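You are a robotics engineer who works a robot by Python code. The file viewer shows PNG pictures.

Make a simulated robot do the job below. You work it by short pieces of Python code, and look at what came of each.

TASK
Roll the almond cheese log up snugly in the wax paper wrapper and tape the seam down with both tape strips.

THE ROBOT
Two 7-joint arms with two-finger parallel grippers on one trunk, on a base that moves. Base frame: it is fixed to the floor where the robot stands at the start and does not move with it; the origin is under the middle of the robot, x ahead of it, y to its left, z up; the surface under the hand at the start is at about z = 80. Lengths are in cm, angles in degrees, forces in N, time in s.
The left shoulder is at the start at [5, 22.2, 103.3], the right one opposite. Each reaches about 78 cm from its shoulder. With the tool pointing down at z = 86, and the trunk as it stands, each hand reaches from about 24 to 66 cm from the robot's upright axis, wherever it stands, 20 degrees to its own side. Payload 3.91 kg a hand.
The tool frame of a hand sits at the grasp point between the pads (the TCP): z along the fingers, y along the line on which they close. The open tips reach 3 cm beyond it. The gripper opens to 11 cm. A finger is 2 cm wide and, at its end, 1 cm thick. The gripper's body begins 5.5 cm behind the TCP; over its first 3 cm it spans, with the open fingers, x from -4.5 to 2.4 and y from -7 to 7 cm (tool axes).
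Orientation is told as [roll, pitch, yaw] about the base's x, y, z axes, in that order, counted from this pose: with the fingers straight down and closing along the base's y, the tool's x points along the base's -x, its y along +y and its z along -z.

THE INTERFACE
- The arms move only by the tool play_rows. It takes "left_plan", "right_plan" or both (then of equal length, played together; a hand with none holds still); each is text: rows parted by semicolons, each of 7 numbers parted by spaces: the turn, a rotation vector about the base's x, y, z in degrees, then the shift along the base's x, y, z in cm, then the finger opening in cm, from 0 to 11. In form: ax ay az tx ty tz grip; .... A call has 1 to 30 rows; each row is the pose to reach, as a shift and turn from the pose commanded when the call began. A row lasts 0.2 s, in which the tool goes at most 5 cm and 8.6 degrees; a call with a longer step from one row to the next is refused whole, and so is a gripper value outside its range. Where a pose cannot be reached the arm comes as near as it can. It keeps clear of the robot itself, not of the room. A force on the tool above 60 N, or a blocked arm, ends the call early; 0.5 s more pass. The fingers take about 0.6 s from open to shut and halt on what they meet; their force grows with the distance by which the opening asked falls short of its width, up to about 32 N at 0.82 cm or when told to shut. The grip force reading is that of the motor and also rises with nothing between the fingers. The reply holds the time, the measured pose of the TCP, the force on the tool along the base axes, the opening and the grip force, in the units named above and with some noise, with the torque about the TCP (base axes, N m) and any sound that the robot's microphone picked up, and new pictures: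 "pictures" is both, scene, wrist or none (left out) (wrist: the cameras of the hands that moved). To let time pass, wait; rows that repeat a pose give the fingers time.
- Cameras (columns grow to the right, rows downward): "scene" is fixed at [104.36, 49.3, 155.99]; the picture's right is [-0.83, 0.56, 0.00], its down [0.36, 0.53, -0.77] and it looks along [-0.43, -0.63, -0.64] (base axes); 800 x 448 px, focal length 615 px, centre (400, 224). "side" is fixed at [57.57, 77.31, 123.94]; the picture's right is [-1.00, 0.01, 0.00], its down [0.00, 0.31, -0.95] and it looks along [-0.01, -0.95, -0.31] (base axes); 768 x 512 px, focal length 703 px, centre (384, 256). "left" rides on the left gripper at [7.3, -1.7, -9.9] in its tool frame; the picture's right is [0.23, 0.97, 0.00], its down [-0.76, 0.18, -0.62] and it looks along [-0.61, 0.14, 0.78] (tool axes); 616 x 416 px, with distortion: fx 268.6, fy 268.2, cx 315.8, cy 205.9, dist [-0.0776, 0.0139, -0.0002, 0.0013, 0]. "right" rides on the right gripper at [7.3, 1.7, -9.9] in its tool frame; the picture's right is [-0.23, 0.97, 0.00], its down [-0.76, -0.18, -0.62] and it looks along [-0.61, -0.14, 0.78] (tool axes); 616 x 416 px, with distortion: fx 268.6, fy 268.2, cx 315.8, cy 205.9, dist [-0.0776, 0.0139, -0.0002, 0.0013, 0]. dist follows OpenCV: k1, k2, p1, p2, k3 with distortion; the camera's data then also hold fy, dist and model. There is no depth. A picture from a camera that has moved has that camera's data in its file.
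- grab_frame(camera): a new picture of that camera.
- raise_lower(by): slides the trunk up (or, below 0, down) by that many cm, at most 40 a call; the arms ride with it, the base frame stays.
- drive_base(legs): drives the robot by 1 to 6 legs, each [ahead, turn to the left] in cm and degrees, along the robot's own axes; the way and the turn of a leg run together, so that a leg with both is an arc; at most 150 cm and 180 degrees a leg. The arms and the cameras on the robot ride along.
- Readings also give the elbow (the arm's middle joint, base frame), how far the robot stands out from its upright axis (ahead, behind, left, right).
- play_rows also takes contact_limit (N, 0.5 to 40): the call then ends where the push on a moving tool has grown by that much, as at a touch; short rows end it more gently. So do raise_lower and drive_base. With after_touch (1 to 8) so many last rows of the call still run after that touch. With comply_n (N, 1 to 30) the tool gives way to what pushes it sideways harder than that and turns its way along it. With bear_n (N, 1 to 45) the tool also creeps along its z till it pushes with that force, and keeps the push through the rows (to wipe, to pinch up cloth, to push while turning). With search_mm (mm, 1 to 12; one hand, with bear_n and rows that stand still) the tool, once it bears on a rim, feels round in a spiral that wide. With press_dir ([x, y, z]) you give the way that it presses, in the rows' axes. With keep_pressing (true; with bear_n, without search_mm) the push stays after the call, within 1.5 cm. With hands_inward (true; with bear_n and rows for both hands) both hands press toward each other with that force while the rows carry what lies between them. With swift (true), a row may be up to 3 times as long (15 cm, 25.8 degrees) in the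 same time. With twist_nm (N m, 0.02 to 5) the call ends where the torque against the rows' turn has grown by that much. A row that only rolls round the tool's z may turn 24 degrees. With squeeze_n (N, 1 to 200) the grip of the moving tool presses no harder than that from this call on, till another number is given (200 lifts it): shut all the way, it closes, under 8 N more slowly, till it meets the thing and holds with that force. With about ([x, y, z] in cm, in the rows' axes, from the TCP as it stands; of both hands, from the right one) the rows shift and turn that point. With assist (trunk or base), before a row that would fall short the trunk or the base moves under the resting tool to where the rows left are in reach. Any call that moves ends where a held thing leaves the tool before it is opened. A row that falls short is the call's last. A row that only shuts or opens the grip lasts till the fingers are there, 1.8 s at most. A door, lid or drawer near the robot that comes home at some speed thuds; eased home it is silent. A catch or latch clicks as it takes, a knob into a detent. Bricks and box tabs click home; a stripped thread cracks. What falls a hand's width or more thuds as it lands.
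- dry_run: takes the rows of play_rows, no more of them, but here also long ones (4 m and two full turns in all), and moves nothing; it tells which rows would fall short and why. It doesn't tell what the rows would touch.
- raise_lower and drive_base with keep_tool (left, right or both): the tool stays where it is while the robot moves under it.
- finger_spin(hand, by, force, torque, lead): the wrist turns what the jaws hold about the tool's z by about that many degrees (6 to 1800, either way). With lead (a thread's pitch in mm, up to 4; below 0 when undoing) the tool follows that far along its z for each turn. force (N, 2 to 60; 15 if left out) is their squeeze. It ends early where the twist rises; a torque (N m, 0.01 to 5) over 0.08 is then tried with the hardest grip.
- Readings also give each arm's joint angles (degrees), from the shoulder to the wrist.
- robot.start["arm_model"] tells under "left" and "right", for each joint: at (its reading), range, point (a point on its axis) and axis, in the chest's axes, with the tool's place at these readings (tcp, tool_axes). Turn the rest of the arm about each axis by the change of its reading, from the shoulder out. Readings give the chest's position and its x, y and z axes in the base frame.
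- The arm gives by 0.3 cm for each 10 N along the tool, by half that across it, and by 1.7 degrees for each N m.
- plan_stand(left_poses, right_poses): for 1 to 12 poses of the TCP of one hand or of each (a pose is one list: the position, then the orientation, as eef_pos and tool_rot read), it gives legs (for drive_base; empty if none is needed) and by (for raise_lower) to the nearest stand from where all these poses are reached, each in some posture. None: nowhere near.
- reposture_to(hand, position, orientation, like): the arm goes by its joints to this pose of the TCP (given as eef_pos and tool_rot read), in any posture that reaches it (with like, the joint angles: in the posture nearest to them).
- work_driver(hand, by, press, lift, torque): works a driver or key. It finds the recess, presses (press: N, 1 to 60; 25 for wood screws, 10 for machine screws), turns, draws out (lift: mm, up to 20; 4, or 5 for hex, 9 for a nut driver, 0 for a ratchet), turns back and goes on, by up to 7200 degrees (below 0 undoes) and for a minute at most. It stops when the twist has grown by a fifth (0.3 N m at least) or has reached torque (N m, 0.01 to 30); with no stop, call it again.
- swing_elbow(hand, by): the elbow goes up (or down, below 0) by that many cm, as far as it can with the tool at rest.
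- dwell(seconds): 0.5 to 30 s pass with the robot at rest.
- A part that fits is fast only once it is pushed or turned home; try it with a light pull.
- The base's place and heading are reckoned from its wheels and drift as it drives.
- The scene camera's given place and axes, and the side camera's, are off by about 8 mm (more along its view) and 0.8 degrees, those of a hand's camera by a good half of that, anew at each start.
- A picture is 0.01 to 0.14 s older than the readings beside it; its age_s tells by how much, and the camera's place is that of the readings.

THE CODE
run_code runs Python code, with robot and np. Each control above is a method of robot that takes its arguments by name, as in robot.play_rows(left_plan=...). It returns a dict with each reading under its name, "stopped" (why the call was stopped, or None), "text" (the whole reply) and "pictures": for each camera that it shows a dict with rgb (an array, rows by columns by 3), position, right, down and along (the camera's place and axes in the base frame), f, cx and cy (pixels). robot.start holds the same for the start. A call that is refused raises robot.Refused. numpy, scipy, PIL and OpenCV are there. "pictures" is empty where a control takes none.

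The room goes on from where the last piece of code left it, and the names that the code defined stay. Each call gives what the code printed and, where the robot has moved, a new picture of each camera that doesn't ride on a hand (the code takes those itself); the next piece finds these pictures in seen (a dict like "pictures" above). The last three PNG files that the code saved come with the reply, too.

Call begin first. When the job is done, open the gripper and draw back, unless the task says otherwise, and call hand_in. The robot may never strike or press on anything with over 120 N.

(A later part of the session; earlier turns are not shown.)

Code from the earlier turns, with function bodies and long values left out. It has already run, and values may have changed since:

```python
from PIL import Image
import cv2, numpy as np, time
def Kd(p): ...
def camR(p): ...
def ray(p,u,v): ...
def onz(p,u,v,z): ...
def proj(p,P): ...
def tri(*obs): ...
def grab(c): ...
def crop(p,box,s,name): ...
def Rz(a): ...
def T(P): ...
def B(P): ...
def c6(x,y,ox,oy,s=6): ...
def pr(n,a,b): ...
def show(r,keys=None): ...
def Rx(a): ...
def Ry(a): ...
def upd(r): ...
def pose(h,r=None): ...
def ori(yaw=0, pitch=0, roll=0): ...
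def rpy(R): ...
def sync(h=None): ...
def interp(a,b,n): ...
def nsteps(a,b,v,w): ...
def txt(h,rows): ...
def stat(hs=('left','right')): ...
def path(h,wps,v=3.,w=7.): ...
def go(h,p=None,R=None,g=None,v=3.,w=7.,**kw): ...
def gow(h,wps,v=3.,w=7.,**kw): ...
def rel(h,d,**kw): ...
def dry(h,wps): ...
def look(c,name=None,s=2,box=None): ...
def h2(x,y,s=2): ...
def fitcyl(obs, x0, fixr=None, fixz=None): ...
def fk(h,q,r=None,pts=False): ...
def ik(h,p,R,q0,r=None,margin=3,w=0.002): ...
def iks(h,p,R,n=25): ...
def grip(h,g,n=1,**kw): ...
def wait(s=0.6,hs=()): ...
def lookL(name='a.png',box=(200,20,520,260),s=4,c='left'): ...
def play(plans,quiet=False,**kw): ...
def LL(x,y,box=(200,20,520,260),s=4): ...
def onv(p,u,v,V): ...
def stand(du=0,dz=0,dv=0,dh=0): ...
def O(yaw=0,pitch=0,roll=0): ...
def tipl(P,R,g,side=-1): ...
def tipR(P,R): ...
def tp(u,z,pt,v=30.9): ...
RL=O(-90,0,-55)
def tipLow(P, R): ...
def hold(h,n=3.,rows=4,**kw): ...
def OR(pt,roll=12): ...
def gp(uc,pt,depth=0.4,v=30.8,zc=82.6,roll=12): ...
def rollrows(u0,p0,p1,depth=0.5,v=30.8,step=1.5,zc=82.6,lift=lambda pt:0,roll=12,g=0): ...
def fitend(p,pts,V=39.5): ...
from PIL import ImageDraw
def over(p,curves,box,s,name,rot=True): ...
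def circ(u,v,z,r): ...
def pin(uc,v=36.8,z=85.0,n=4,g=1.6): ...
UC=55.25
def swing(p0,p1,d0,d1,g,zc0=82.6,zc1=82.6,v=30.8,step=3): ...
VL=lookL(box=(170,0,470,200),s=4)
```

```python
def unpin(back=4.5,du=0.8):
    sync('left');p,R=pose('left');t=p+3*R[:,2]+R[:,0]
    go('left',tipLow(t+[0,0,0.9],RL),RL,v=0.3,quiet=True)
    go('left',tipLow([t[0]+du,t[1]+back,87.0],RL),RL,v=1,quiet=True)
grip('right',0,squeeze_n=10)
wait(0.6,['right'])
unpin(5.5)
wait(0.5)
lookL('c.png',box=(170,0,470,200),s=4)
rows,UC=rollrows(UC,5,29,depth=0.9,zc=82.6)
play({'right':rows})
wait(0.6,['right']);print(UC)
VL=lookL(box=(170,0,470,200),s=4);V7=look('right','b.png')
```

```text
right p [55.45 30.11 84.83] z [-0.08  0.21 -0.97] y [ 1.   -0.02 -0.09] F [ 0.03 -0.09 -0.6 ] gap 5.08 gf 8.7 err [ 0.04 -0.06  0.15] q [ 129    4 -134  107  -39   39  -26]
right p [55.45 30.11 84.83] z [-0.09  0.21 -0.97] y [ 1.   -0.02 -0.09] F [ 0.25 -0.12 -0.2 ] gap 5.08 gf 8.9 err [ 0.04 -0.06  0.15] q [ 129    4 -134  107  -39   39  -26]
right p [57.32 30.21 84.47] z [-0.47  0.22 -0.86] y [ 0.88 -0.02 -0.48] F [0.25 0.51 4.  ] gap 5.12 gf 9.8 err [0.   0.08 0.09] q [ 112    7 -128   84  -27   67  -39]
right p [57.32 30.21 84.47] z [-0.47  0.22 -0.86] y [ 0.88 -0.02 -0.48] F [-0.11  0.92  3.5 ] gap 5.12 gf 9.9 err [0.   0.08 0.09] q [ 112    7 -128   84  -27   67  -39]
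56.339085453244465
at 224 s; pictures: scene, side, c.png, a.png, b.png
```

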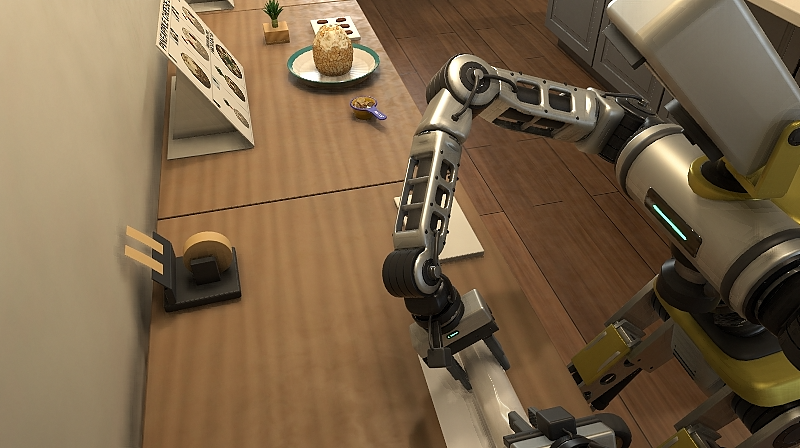

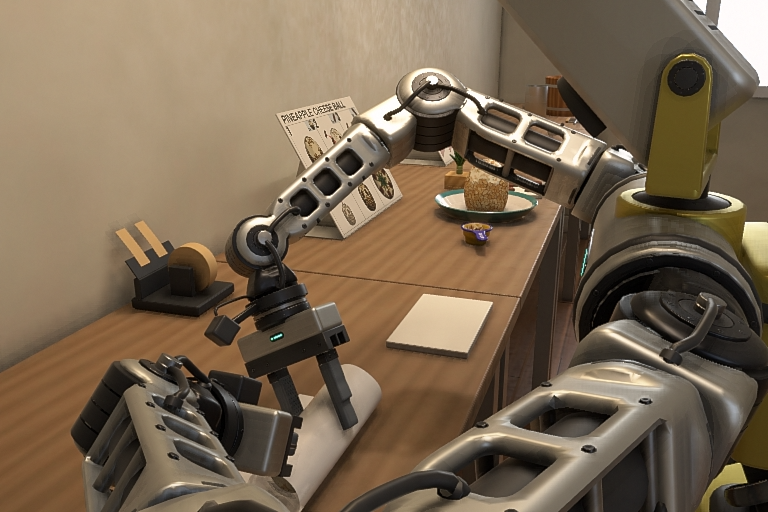

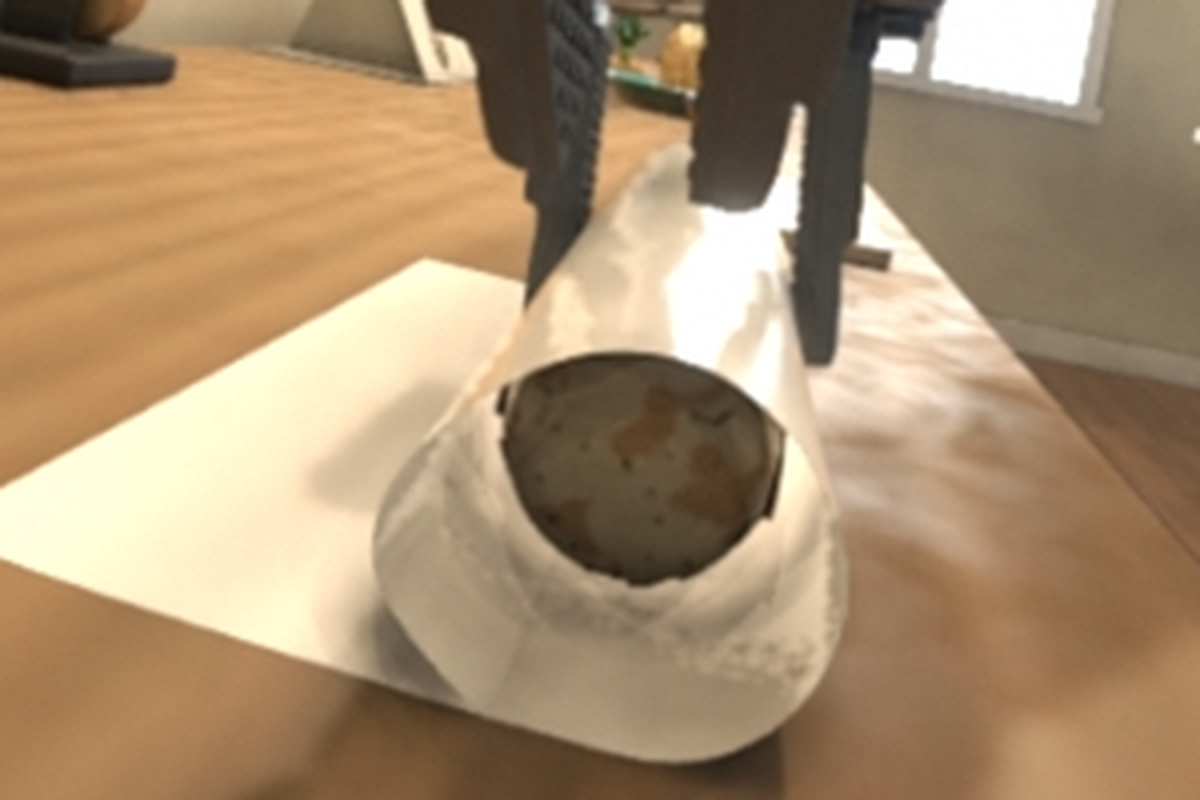

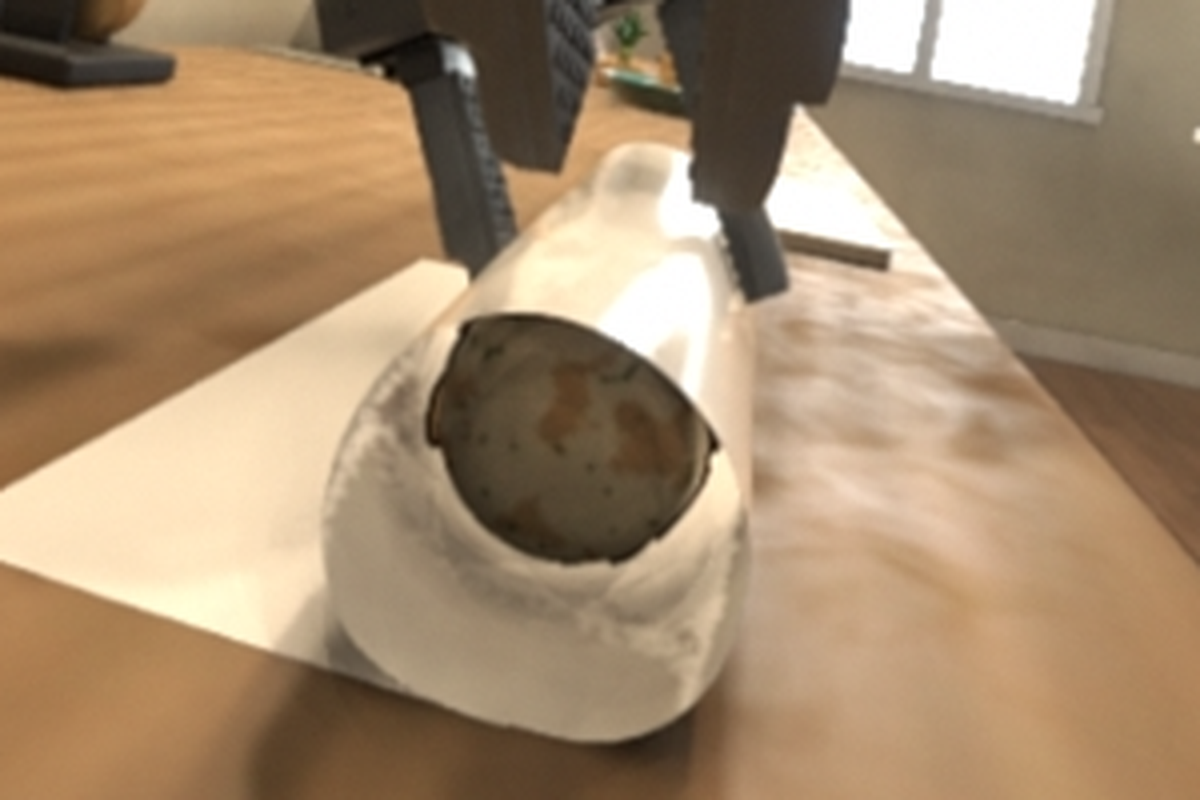

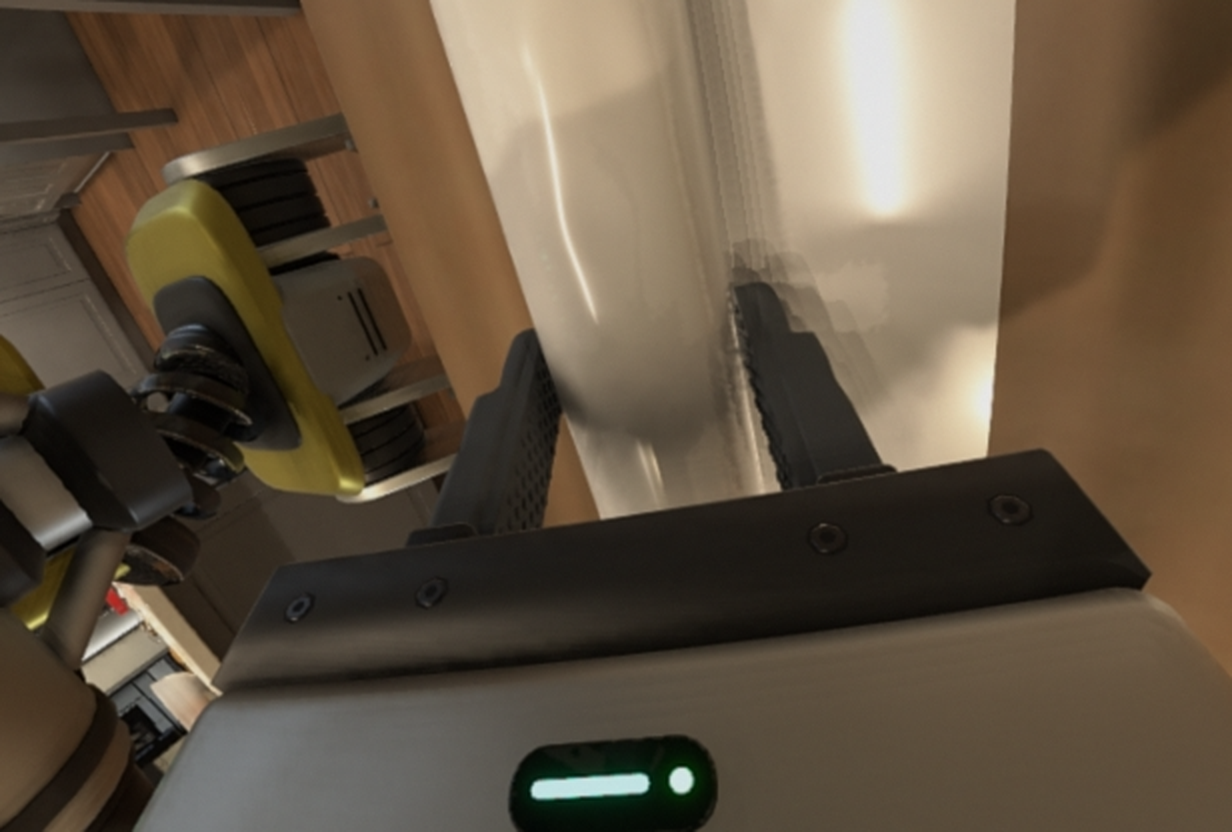

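```python
def wipepin(uc,v=36.5,zc=82.62,n=4,rw=2.66):
    g=1.6
    pts=[[uc+1.8+rw*np.sin(a),v,zc-0.14+rw*np.cos(a)] for a in np.radians(np.linspace(55,0,10))]
    s=np.array(pts[0])
    gow('left',[(tipLow(s+[0.6,5,3.2],RL),RL,g),(tipLow(s+[0.6,0,2.5],RL),RL),(tipLow(s+[0.6,0,0],RL),RL)],v=0.8,w=4,quiet=True)
    gow('left',[(tipLow(q,RL),RL) for q in pts]+[(tipLow([uc,v,pts[-1][2]],RL),RL)],v=0.3,w=4)
    hold('left',n,rows=6)
    p,R=pose('left');print('pin tip',p+3*R[:,2]+R[:,0])
bx=(170,0,470,200)
print(fitend(VL,[LL(*q,bx,4) for q in [(440,440),(470,505),(540,555),(620,560),(670,520),(705,465)]],38.5))
wipepin(56.4)
wait(0.6,['left','right'])
VL=lookL(box=(170,0,470,200),s=4);V7=look('right','b.png')
```

```text
[56.12 82.3   2.29]
left p [56.39 38.29 87.6 ] z [-0.01 -0.82 -0.58] y [ 1.   -0.01 -0.  ] F [-0.52 -1.24  0.3 ] gap 1.57 gf 0.1 err [-0.05 -0.09 -0.08] q [ 104   61 -117  120  -40   35  114]
left p [56.27 38.26 87.59] z [-0.01 -0.82 -0.57] y [ 1.   -0.01  0.  ] F [ 0.25 -0.12  3.5 ] gap 1.57 gf 0.0 err [0. 0. 0.] q [ 104   61 -117  120  -40   35  113]
pin tip [56.25 36.36 85.06]
left p [56.27 38.26 87.59] z [-0.01 -0.82 -0.57] y [ 1.   -0.01  0.  ] F [-0.8   0.78  4.  ] gap 1.57 gf 0.0 err [0. 0. 0.] q [ 104   61 -117  120  -40   35  113]
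right p [57.31 30.21 84.46] z [-0.46  0.22 -0.86] y [ 0.88 -0.02 -0.48] F [ 0.32 -0.31  4.2 ] gap 5.12 gf 9.4 err [-0.01  0.08  0.08] q [ 112    7 -128   84  -27   67  -39]
at 233 s; pictures: scene, side, a.png, b.png
```

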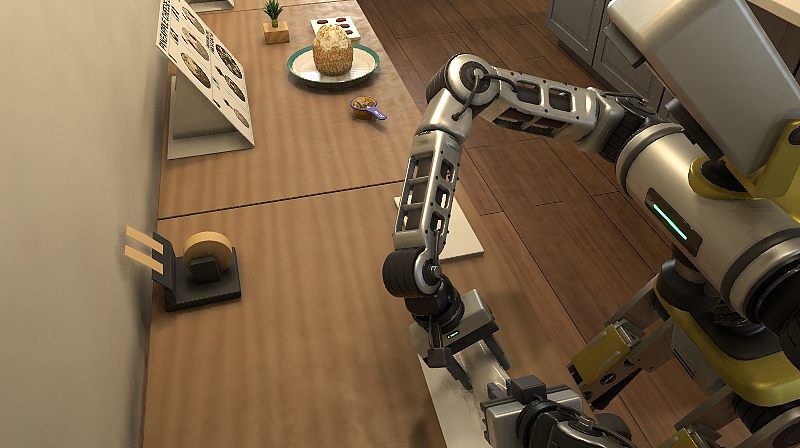

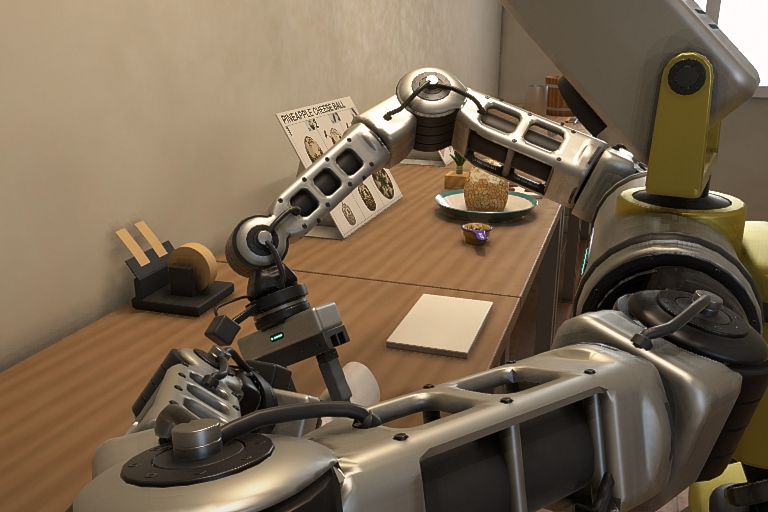

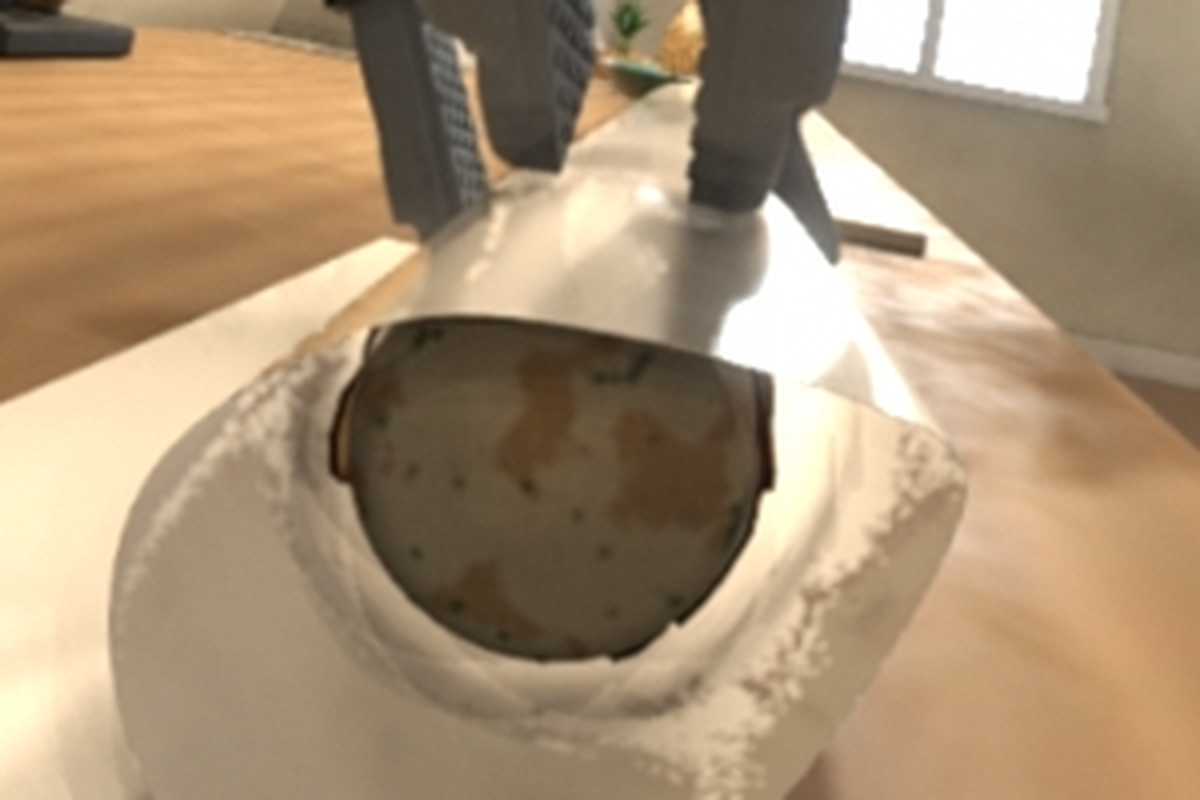

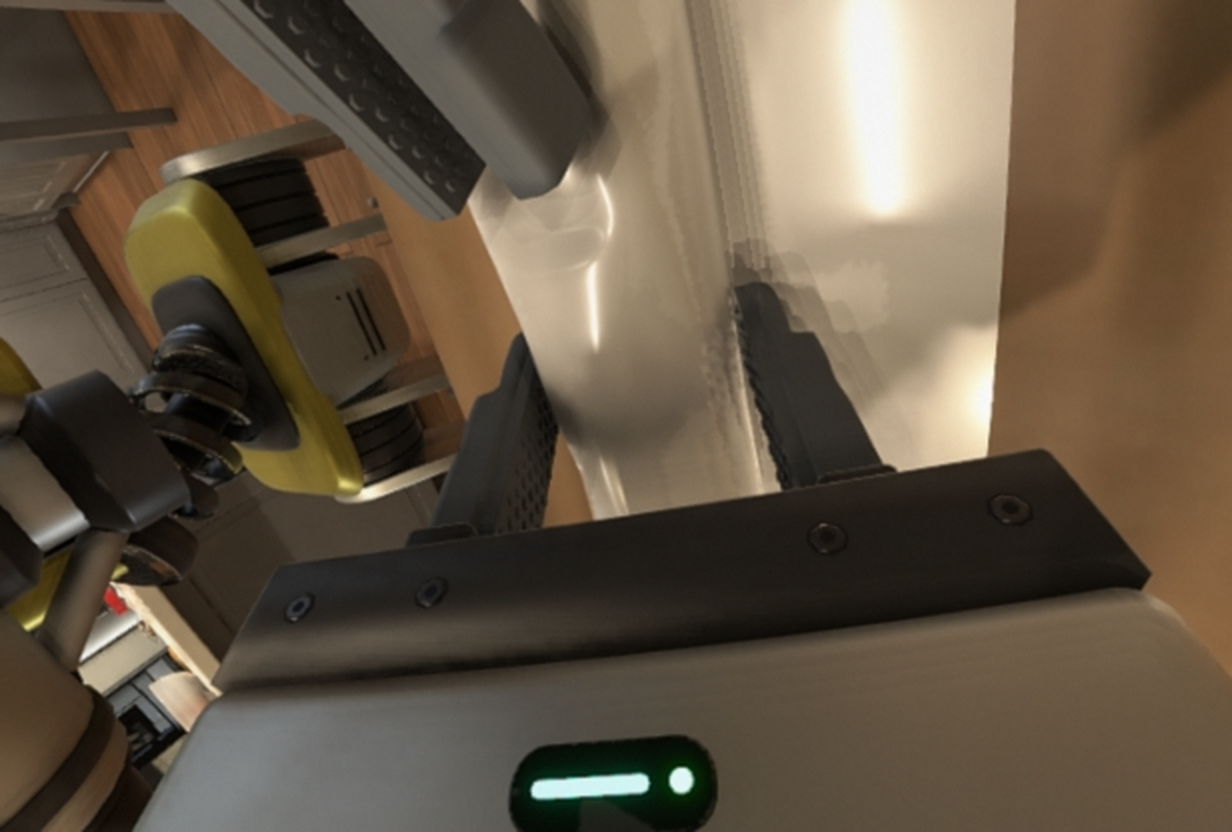

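```python
UC=56.35
dry('right',[gp(UC,10,0.9),gp(UC,-12,0.9)])
play({'right':swing(29,26,0.9,0.3,5.9,82.6,82.7,step=0.75)})
play({'right':swing(26,-10,0.3,0.9,5.9,82.7,82.62,step=3)})
wait(0.6,['left','right'])
VL=lookL(box=(170,0,470,200),s=4);V7=look('right','b.png')
```

```text
every row is in reach
right p [57.65 30.12 85.08] z [-0.43  0.22 -0.88] y [ 0.9  -0.02 -0.44] F [-0.51  0.25  0.5 ] gap 5.89 gf 0.1 err [ 0.15 -0.04  0.01] q [ 114    8 -128   86  -28   65  -38]
right p [56.01 30.36 84.75] z [ 0.17  0.2  -0.96] y [ 0.98 -0.02  0.17] F [-0.42  0.28  0.5 ] gap 5.89 gf 0.1 err [0.03 0.18 0.13] q [ 141   -5 -140  116  -49   21  -13]
left p [56.48 38.23 87.53] z [-0.01 -0.82 -0.57] y [ 1.   -0.01  0.  ] F [1.28 0.87 4.1 ] gap 1.57 gf 0.2 err [ 0.21 -0.03 -0.06] q [ 104   61 -117  120  -40   35  113]
right p [56.   30.38 84.74] z [ 0.17  0.2  -0.96] y [ 0.99 -0.02  0.17] F [0.5  0.07 0.1 ] gap 5.89 gf 0.0 err [0.01 0.19 0.12] q [ 141   -5 -140  116  -49   21  -13]
at 238 s; pictures: scene, side, a.png, b.png
```

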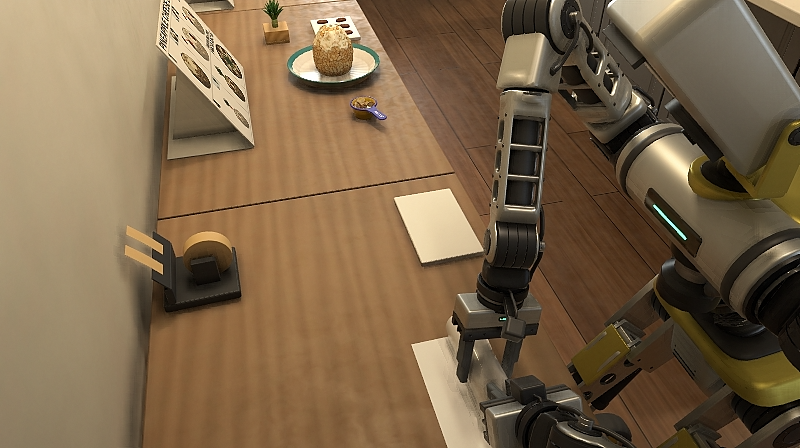

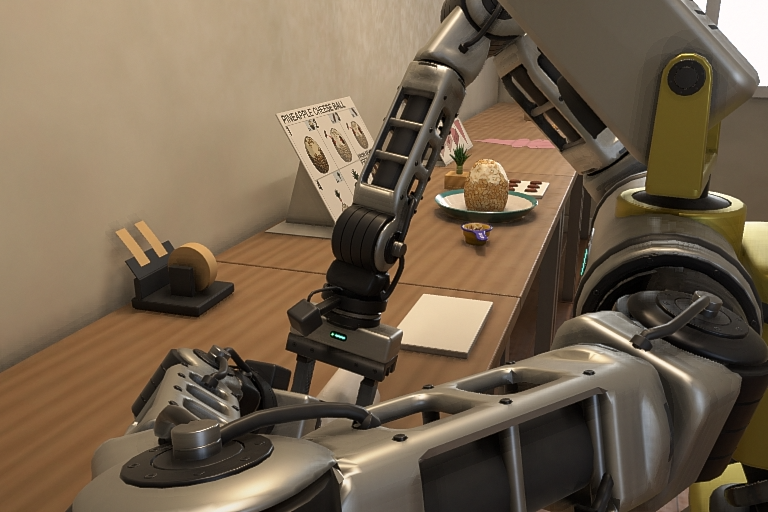

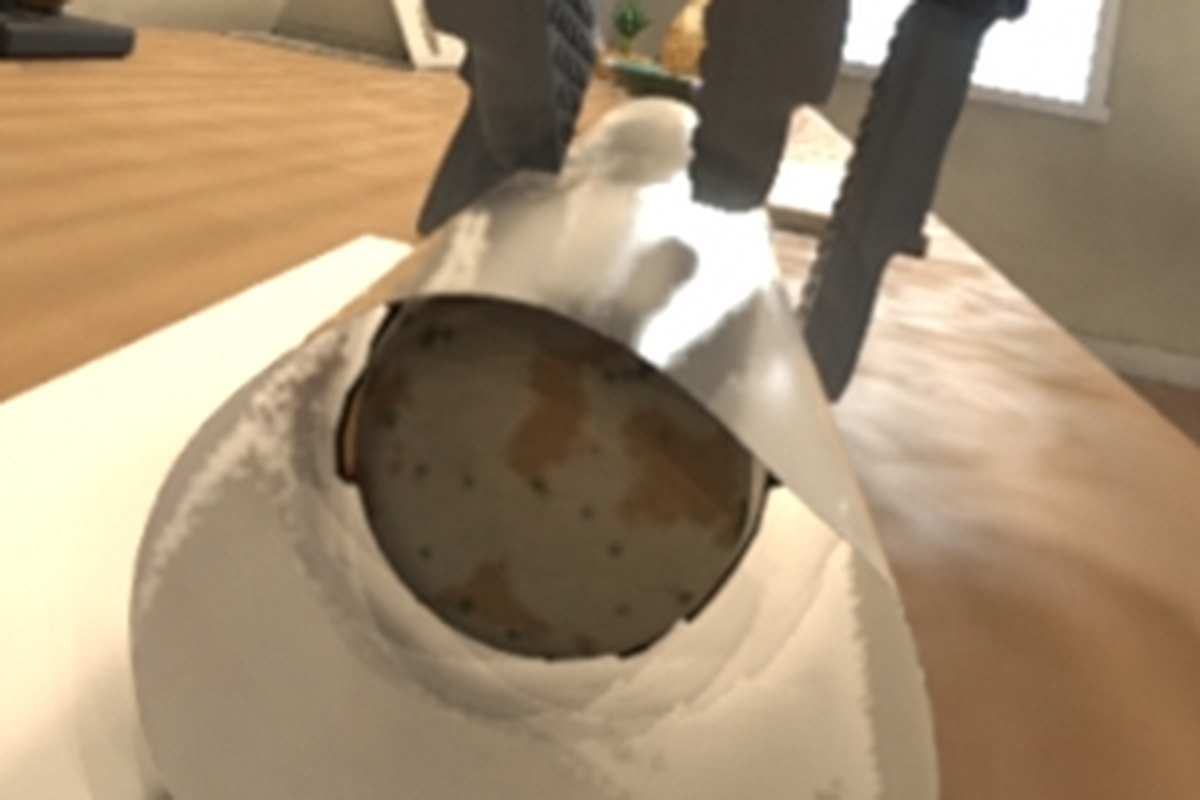

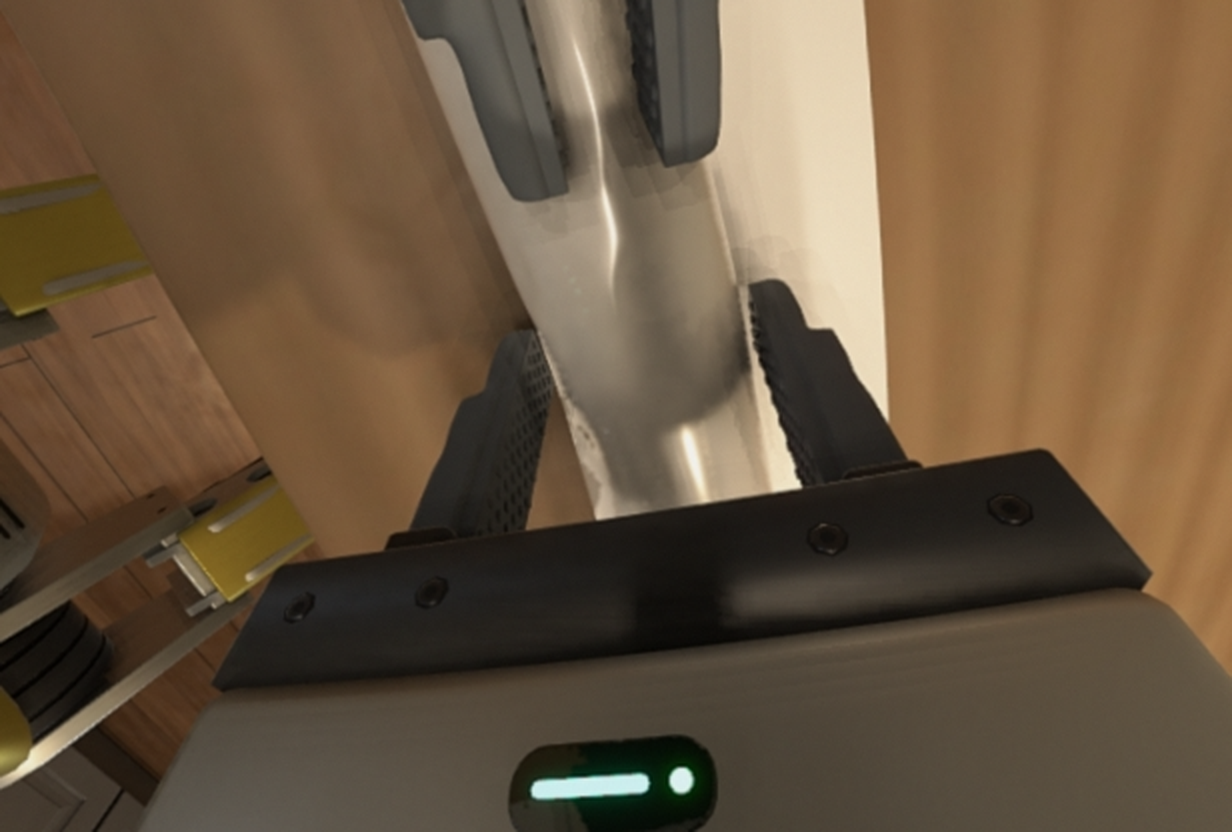

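```python
grip('right',0,squeeze_n=10)
wait(0.6,['right'])
unpin(6.5,1.2)
wait(0.5)
lookL('c.png',box=(170,0,470,200),s=4)
rows,UC=rollrows(UC,-10,26,depth=0.9,zc=82.62)
play({'right':rows})
wait(0.6,['right']);print(UC)
VL=lookL(box=(170,0,470,200),s=4);V7=look('right','b.png')
```

```text
right p [55.96 30.2  84.71] z [ 0.18  0.21 -0.96] y [ 0.98 -0.02  0.17] F [ 0.5   0.39 -0.3 ] gap 5.15 gf 8.5 err [-0.02  0.02  0.09] q [ 141   -6 -141  116  -49   20  -12]
right p [55.95 30.2  84.71] z [ 0.18  0.21 -0.96] y [ 0.98 -0.02  0.17] F [0.22 0.29 0.8 ] gap 5.15 gf 9.1 err [-0.03  0.02  0.09] q [ 141   -6 -141  116  -49   20  -12]
right p [58.82 30.29 84.48] z [-0.43  0.22 -0.88] y [ 0.9  -0.02 -0.44] F [-0.06 -0.13 -0.9 ] gap 5.08 gf 9.0 err [-0.04  0.17  0.03] q [ 113    7 -128   83  -28   66  -40]
right p [58.8  30.29 84.48] z [-0.42  0.22 -0.88] y [ 0.9  -0.02 -0.44] F [ 0.15  0.48 -0.3 ] gap 5.08 gf 8.2 err [-0.06  0.16  0.03] q [ 113    7 -128   83  -28   66  -40]
57.98362817986669
at 249 s; pictures: scene, side, c.png, a.png, b.png
```

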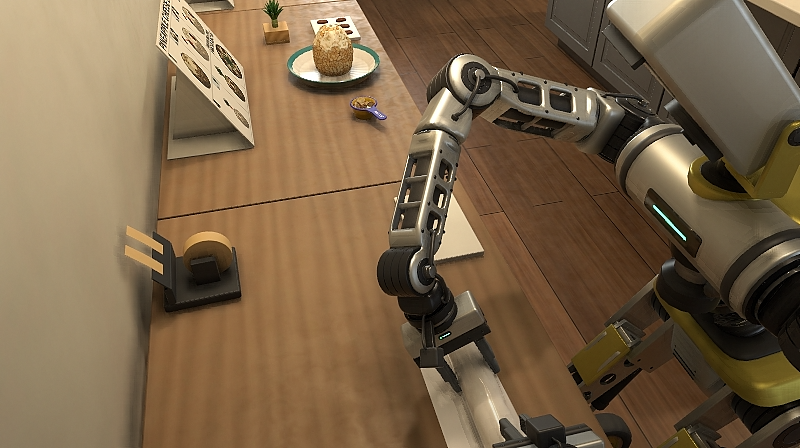

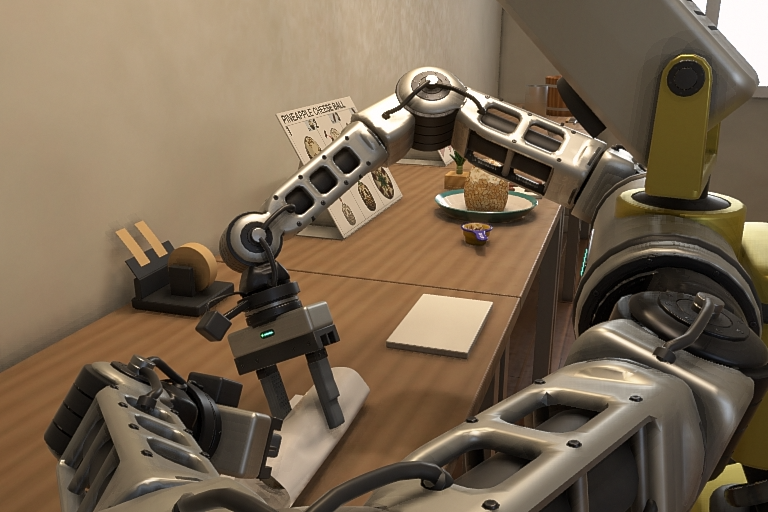

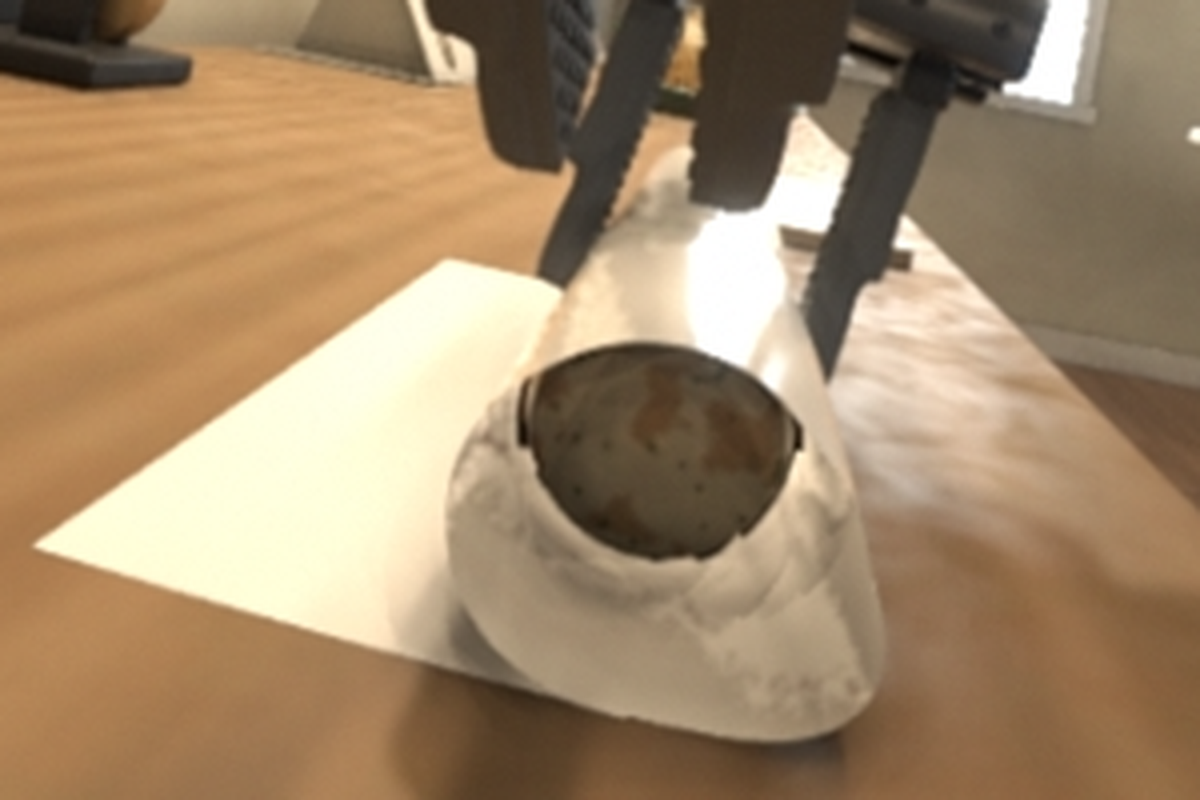

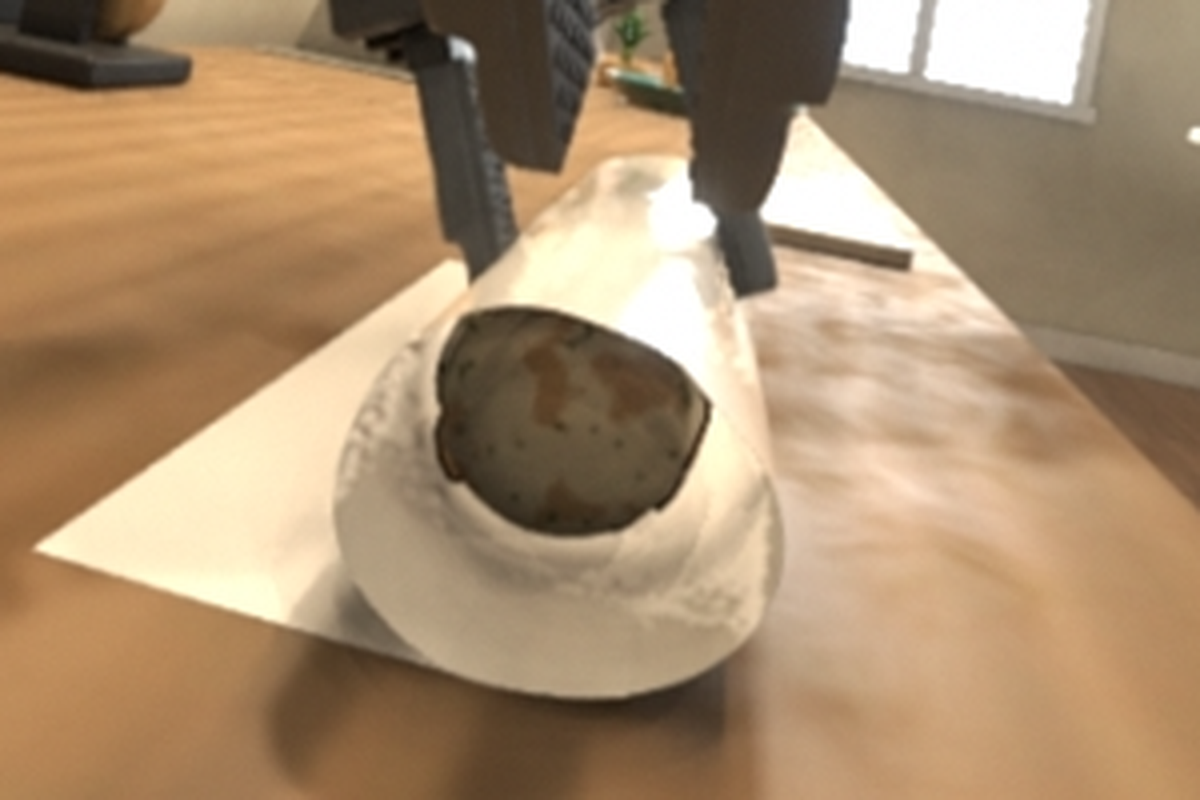

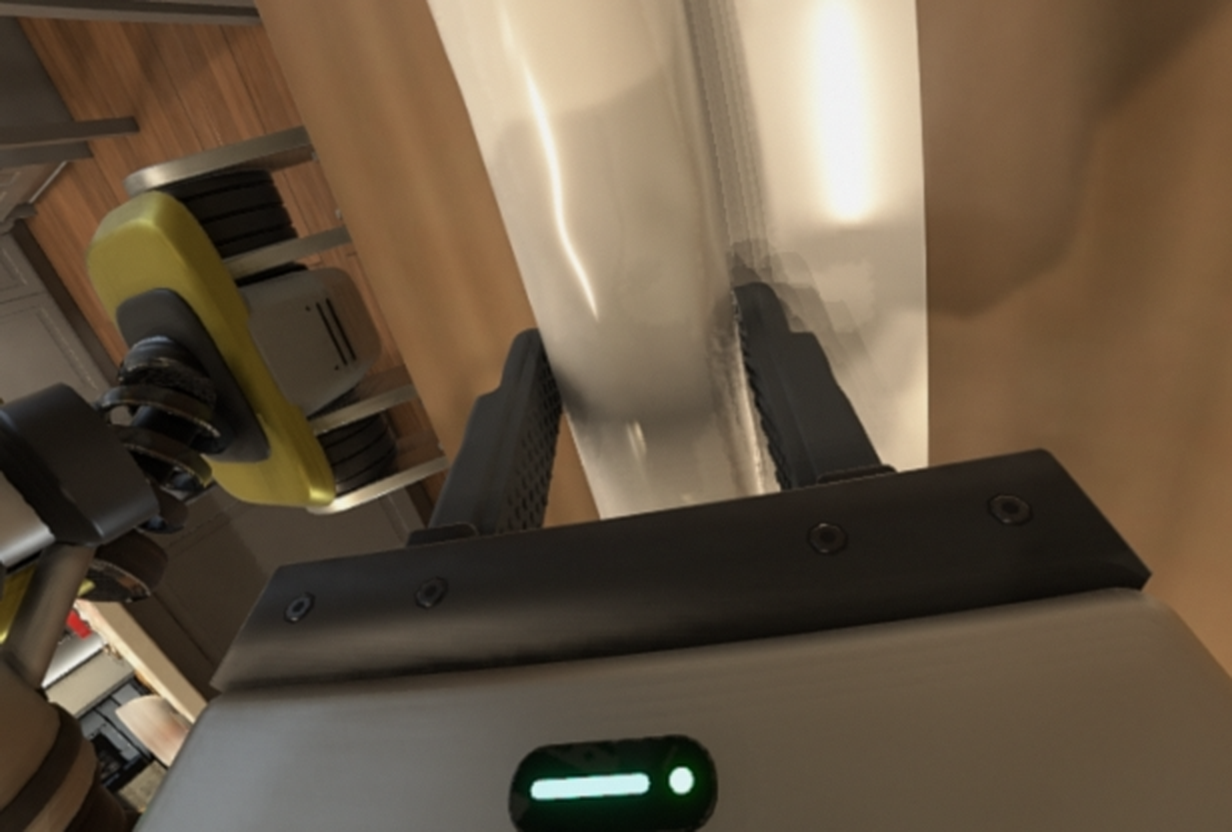

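```python
bx=(170,0,470,200)
print('log',fitend(VL,[LL(*q,bx,4) for q in [(443,400),(465,485),(540,530),(610,532),(660,500),(705,425)]],38.5))
fl=T(onz(VL,*LL(34,548,bx,4),80.05));print('far left',fl,'corner',T(onz(VL,*LL(625,697,bx,4),80.1)),'edge',T(onz(VL,*LL(430,665,bx,4),80.05)))
pts=[(625,697),(560,695),(480,680),(420,655),(370,605),(340,550),(335,500),(350,430),(385,365),(440,325),(470,310),(530,305),(600,325),(670,360),(710,400),(750,450),(780,500),(785,560),(765,625),(720,668),(660,692),(590,700)]
X=np.array([onv(VL,*LL(*q,bx,4),43.0) for q in pts]);print(X[:,[0,2]].T); print(np.linalg.norm(np.diff(X,axis=0),axis=1).sum())
print([T(onz(V7,*h2(*q),80.09)) for q in [(916,3),(925,240),(928,462)]])
over(VL,[(circ(57.6,38.5,82.4,2.35),'red'),(circ(57.7,43.0,82.5,2.55),'blue')],(200,0,440,190),5,'a.png')
```

```text
log [57.66 82.34  2.31]
far left [64.38 42.97 80.05] corner [55.82 42.71 80.1 ] edge [58.44 43.03 80.05]
[[55.82 56.67 57.75 58.61 59.41 59.96 60.15 60.13 59.82 59.18 58.82 58.04 57.08 56.1  55.49 54.86 54.36 54.15 54.24 54.69 55.39 56.27]
 [80.28 80.09 80.01 80.13 80.62 81.25 81.9  82.88 83.86 84.55 84.84 85.08 85.03 84.78 84.38 83.85 83.3  82.55 81.66 80.96 80.46 80.12]]
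18.06918264146032
[array([64.64, 36.57, 80.09]), array([64.59, 31.85, 80.09]), array([64.57, 25.79, 80.09])]
at 249 s; pictures: a.png
```

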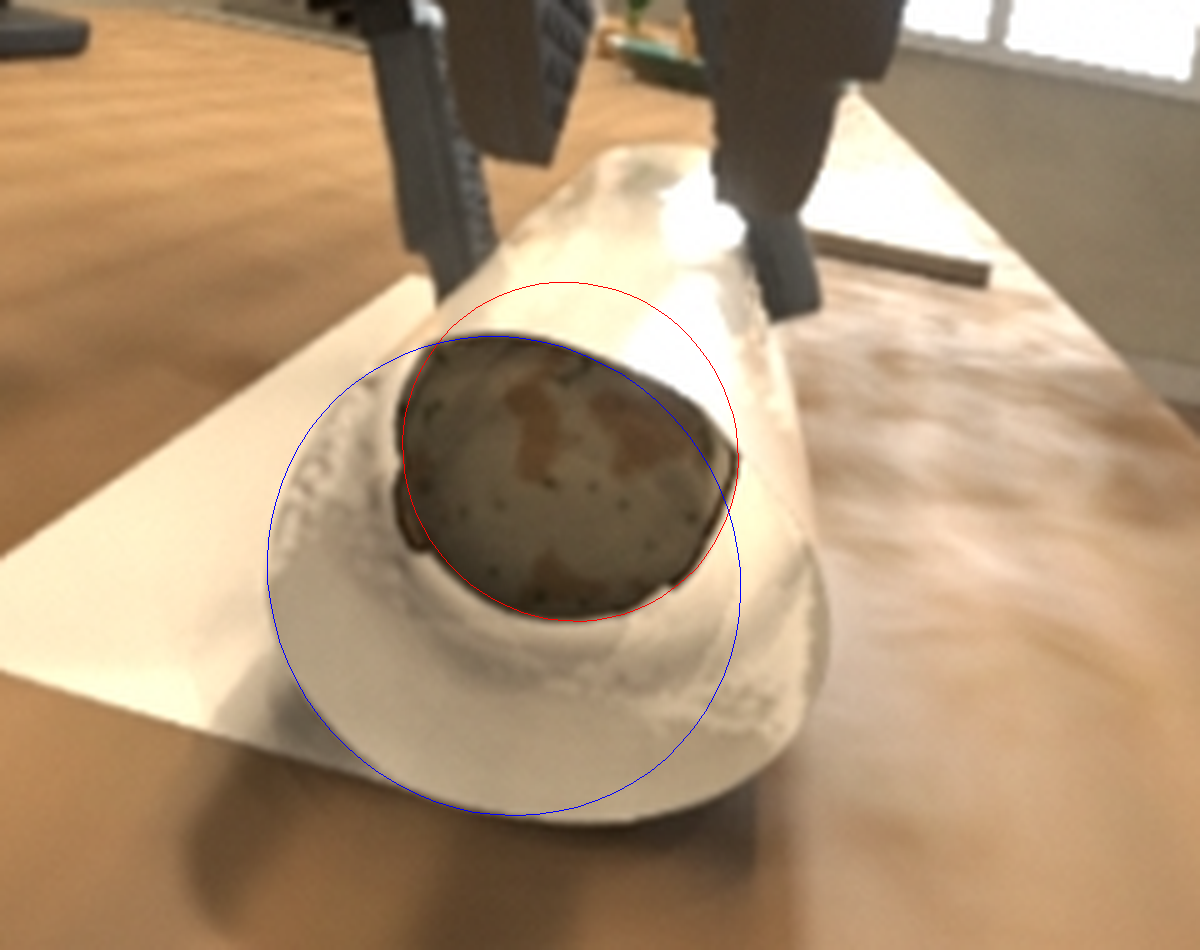

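```python
from scipy.spatial import cKDTree
def boxpts(x,y,z,s=0.5):
    g=[np.linspace(a,b,max(2,int(np.ceil((b-a)/s))+1)) for a,b in (x,y,z)]
    P=np.array(np.meshgrid(*g,indexing='ij')).reshape(3,-1).T
    m=np.zeros(len(P),bool)
    for i,(a,b) in enumerate((x,y,z)): m|=np.isclose(P[:,i],a)|np.isclose(P[:,i],b)
    return P[m]
def sph(c,r,n=250):
    i=np.arange(n)+.5;ph=np.arccos(1-2*i/n);th=np.pi*(1+5**.5)*i
    return np.array(c)+r*np.c_[np.cos(th)*np.sin(ph),np.sin(th)*np.sin(ph),np.cos(ph)]
def model(h,g):
    s=1 if h=='right' else -1
    F=[boxpts((-1,1),sorted((k*g/2,k*(g/2+1))),(0,3)) for k in(1,-1)]+[boxpts((-1,1),sorted((k*g/2,k*(g/2+1.5))),(-5.5,0)) for k in(1,-1)]
    a=np.linspace(0,2*np.pi,36)
    cyl=np.array([[3.8*np.cos(t),3.8*np.sin(t),z] for t in a for z in np.arange(-19,-10.9,0.8)])
    Bd=[boxpts((-2.5,2.5),(-5.6,5.6),(-11,-5.5),.7),boxpts((-4.6,-2.4),(-1.6,1.6),(-10.4,-6.4),.7),cyl,sph((0,0,-19),4.8),sph((8.1,1.9*s,-10.9),2.4),np.linspace((3,0,-14),(8,1.9*s,-12),10)]
    return np.vstack(F),np.vstack(Bd)
def world(h,p,R,g):
    F,Bd=model(h,g); return F@R.T+p,Bd@R.T+p
def clear(pl,Rl,gl,pr,Rr,gr):
    a=np.vstack(world('left',pl,Rl,gl));b=np.vstack(world('right',pr,Rr,gr))
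    return round(cKDTree(a).query(b)[0].min(),2)
def envclear(h,p,R,g,uc=None):
    F,Bd=world(h,p,R,g);uc=uc or UC
    def dr(P):
        rad=np.hypot(P[:,0]-uc,P[:,2]-82.7)-2.9;ax=np.abs(P[:,1]-32)-11
        return np.where(ax>0,np.hypot(np.maximum(rad,0),ax),rad).min()
    return dict(Ftab=round(F[:,2].min()-80,2),Btab=round(Bd[:,2].min()-80,2),Froll=round(dr(F),2),Broll=round(dr(Bd),2))
def lowat(h,P,R,g):
    F,_=model(h,g);W=F@R.T;i=W[:,2]<W[:,2].min()+0.02
    return np.array(P,float)-W[i].mean(0)
pr_,Rr_=pose('right')
for roll in(-35,-45,-50):
  for pt in(0,15,25):
    for v in(33,35,37):
        R=O(-90,pt,roll);p=lowat('left',[63.3,v,80.05],R,0)
        print(roll,pt,v,clear(p,R,0,pr_,Rr_,5.1),envclear('left',p,R,0))
```

```text
-35 0 33 0.09 {'Ftab': np.float64(0.05), 'Btab': np.float64(4.97), 'Froll': np.float64(0.95), 'Broll': np.float64(0.56)}
-35 0 35 0.24 {'Ftab': np.float64(0.05), 'Btab': np.float64(4.97), 'Froll': np.float64(0.95), 'Broll': np.float64(0.56)}
-35 0 37 1.65 {'Ftab': np.float64(0.05), 'Btab': np.float64(4.97), 'Froll': np.float64(0.95), 'Broll': np.float64(0.6)}
-35 15 33 0.09 {'Ftab': np.float64(0.05), 'Btab': np.float64(4.75), 'Froll': np.float64(0.69), 'Broll': np.float64(2.05)}
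-35 15 35 0.19 {'Ftab': np.float64(0.05), 'Btab': np.float64(4.75), 'Froll': np.float64(0.69), 'Broll': np.float64(2.05)}
-35 15 37 1.59 {'Ftab': np.float64(0.05), 'Btab': np.float64(4.75), 'Froll': np.float64(0.69), 'Broll': np.float64(2.06)}
-35 25 33 0.17 {'Ftab': np.float64(0.05), 'Btab': np.float64(3.64), 'Froll': np.float64(1.03), 'Broll': np.float64(3.1)}
-35 25 35 0.15 {'Ftab': np.float64(0.05), 'Btab': np.float64(3.64), 'Froll': np.float64(1.03), 'Broll': np.float64(3.1)}
-35 25 37 1.5 {'Ftab': np.float64(0.05), 'Btab': np.float64(3.64), 'Froll': np.float64(1.03), 'Broll': np.float64(3.11)}
-45 0 33 0.66 {'Ftab': np.float64(0.05), 'Btab': np.float64(2.47), 'Froll': np.float64(0.95), 'Broll': np.float64(-0.6)}
-45 0 35 2.03 {'Ftab': np.float64(0.05), 'Btab': np.float64(2.47), 'Froll': np.float64(0.95), 'Broll': np.float64(-0.6)}
-45 0 37 3.41 {'Ftab': np.float64(0.05), 'Btab': np.float64(2.47), 'Froll': np.float64(0.95), 'Broll': np.float64(0.42)}
-45 15 33 0.28 {'Ftab': np.float64(0.05), 'Btab': np.float64(3.05), 'Froll': np.float64(0.6), 'Broll': np.float64(0.91)}
-45 15 35 2.01 {'Ftab': np.float64(0.05), 'Btab': np.float64(3.05), 'Froll': np.float64(0.6), 'Broll': np.float64(0.91)}
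-45 15 37 3.43 {'Ftab': np.float64(0.05), 'Btab': np.float64(3.05), 'Froll': np.float64(0.6), 'Broll': np.float64(1.47)}
-45 25 33 0.42 {'Ftab': np.float64(0.05), 'Btab': np.float64(2.59), 'Froll': np.float64(1.04), 'Broll': np.float64(1.96)}
-45 25 35 1.89 {'Ftab': np.float64(0.05), 'Btab': np.float64(2.59), 'Froll': np.float64(1.04), 'Broll': np.float64(1.96)}
-45 25 37 3.26 {'Ftab': np.float64(0.05), 'Btab': np.float64(2.59), 'Froll': np.float64(1.04), 'Broll': np.float64(2.27)}
-50 0 33 0.85 {'Ftab': np.float64(0.05), 'Btab': np.float64(1.15), 'Froll': np.float64(0.95), 'Broll': np.float64(-1.23)}
-50 0 35 2.34 {'Ftab': np.float64(0.05), 'Btab': np.float64(1.15), 'Froll': np.float64(0.95), 'Broll': np.float64(-1.23)}
-50 0 37 4.22 {'Ftab': np.float64(0.05), 'Btab': np.float64(1.15), 'Froll': np.float64(0.95), 'Broll': np.float64(0.44)}
-50 15 33 0.39 {'Ftab': np.float64(0.05), 'Btab': np.float64(1.79), 'Froll': np.float64(0.55), 'Broll': np.float64(0.27)}
-50 15 35 2.25 {'Ftab': np.float64(0.05), 'Btab': np.float64(1.79), 'Froll': np.float64(0.55), 'Broll': np.float64(0.27)}
-50 15 37 4.2 {'Ftab': np.float64(0.05), 'Btab': np.float64(1.79), 'Froll': np.float64(0.55), 'Broll': np.float64(1.39)}
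-50 25 33 0.53 {'Ftab': np.float64(0.05), 'Btab': np.float64(2.02), 'Froll': np.float64(1.02), 'Broll': np.float64(1.33)}
-50 25 35 2.35 {'Ftab': np.float64(0.05), 'Btab': np.float64(2.02), 'Froll': np.float64(1.02), 'Broll': np.float64(1.33)}
-50 25 37 4.09 {'Ftab': np.float64(0.05), 'Btab': np.float64(2.02), 'Froll': np.float64(1.02), 'Broll': np.float64(2.04)}
at 249 s; pictures: none, as the robot has not moved
```

```python
RS=O(-90,25,-46)
w=[(lowat('left',[63.8,46,85],RS,0),RS,0),(lowat('left',[63.6,40,82],RS,0),RS,0),(lowat('left',[63.3,34.8,81],RS,0),RS,0),(lowat('left',[63.3,34.8,80.15],RS,0),RS,0)]
dry('left',w)
rows=path('left',w,1.0,4)
print(min(clear(p,R,g,pr_,Rr_,5.1) for p,R,g in rows),min(min(envclear('left',p,R,g)[k] for k in('Froll','Broll')) for p,R,g in rows))
gow('left',w[:3],v=1,w=4)
gow('left',w[3:],v=0.2,w=4)
hold('left',5,rows=6)
wait(0.6,['left','right'])
VL=lookL(box=(120,0,470,240),s=3.5);V7=look('right','b.png')
```

```text
every row is in reach
1.22 0.71
left p [63.59 36.1  83.68] z [-0.31 -0.71 -0.63] y [ 0.91 -0.02 -0.42] F [-0.89  0.43  0.3 ] gap 0.0 gf 25.6 err [-0.02 -0.16 -0.28] q [  97   38 -116   86  -27   61  119]
left p [63.56 36.22 82.92] z [-0.31 -0.71 -0.63] y [ 0.91 -0.02 -0.42] F [-0.17  0.47  2.2 ] gap 0.0 gf 25.3 err [-0.05 -0.03 -0.19] q [  96   38 -116   85  -27   60  118]
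left p [63.57 36.23 82.88] z [-0.31 -0.71 -0.63] y [ 0.9  -0.02 -0.43] F [-0.63 -0.01  5.6 ] gap 0.0 gf 24.3 err [0. 0. 0.] q [  95   38 -116   85  -27   60  118]
left p [63.57 36.23 82.89] z [-0.31 -0.71 -0.63] y [ 0.9  -0.02 -0.43] F [-1.08  0.36  4.6 ] gap 0.0 gf 25.4 err [0.   0.   0.01] q [  95   38 -116   85  -27   60  118]
right p [58.79 30.28 84.49] z [-0.42  0.22 -0.88] y [ 0.9  -0.02 -0.44] F [0.88 0.2  0.1 ] gap 5.07 gf 8.8 err [-0.07  0.16  0.04] q [ 113    7 -128   83  -28   66  -40]
at 257 s; pictures: scene, side, a.png, b.png
```

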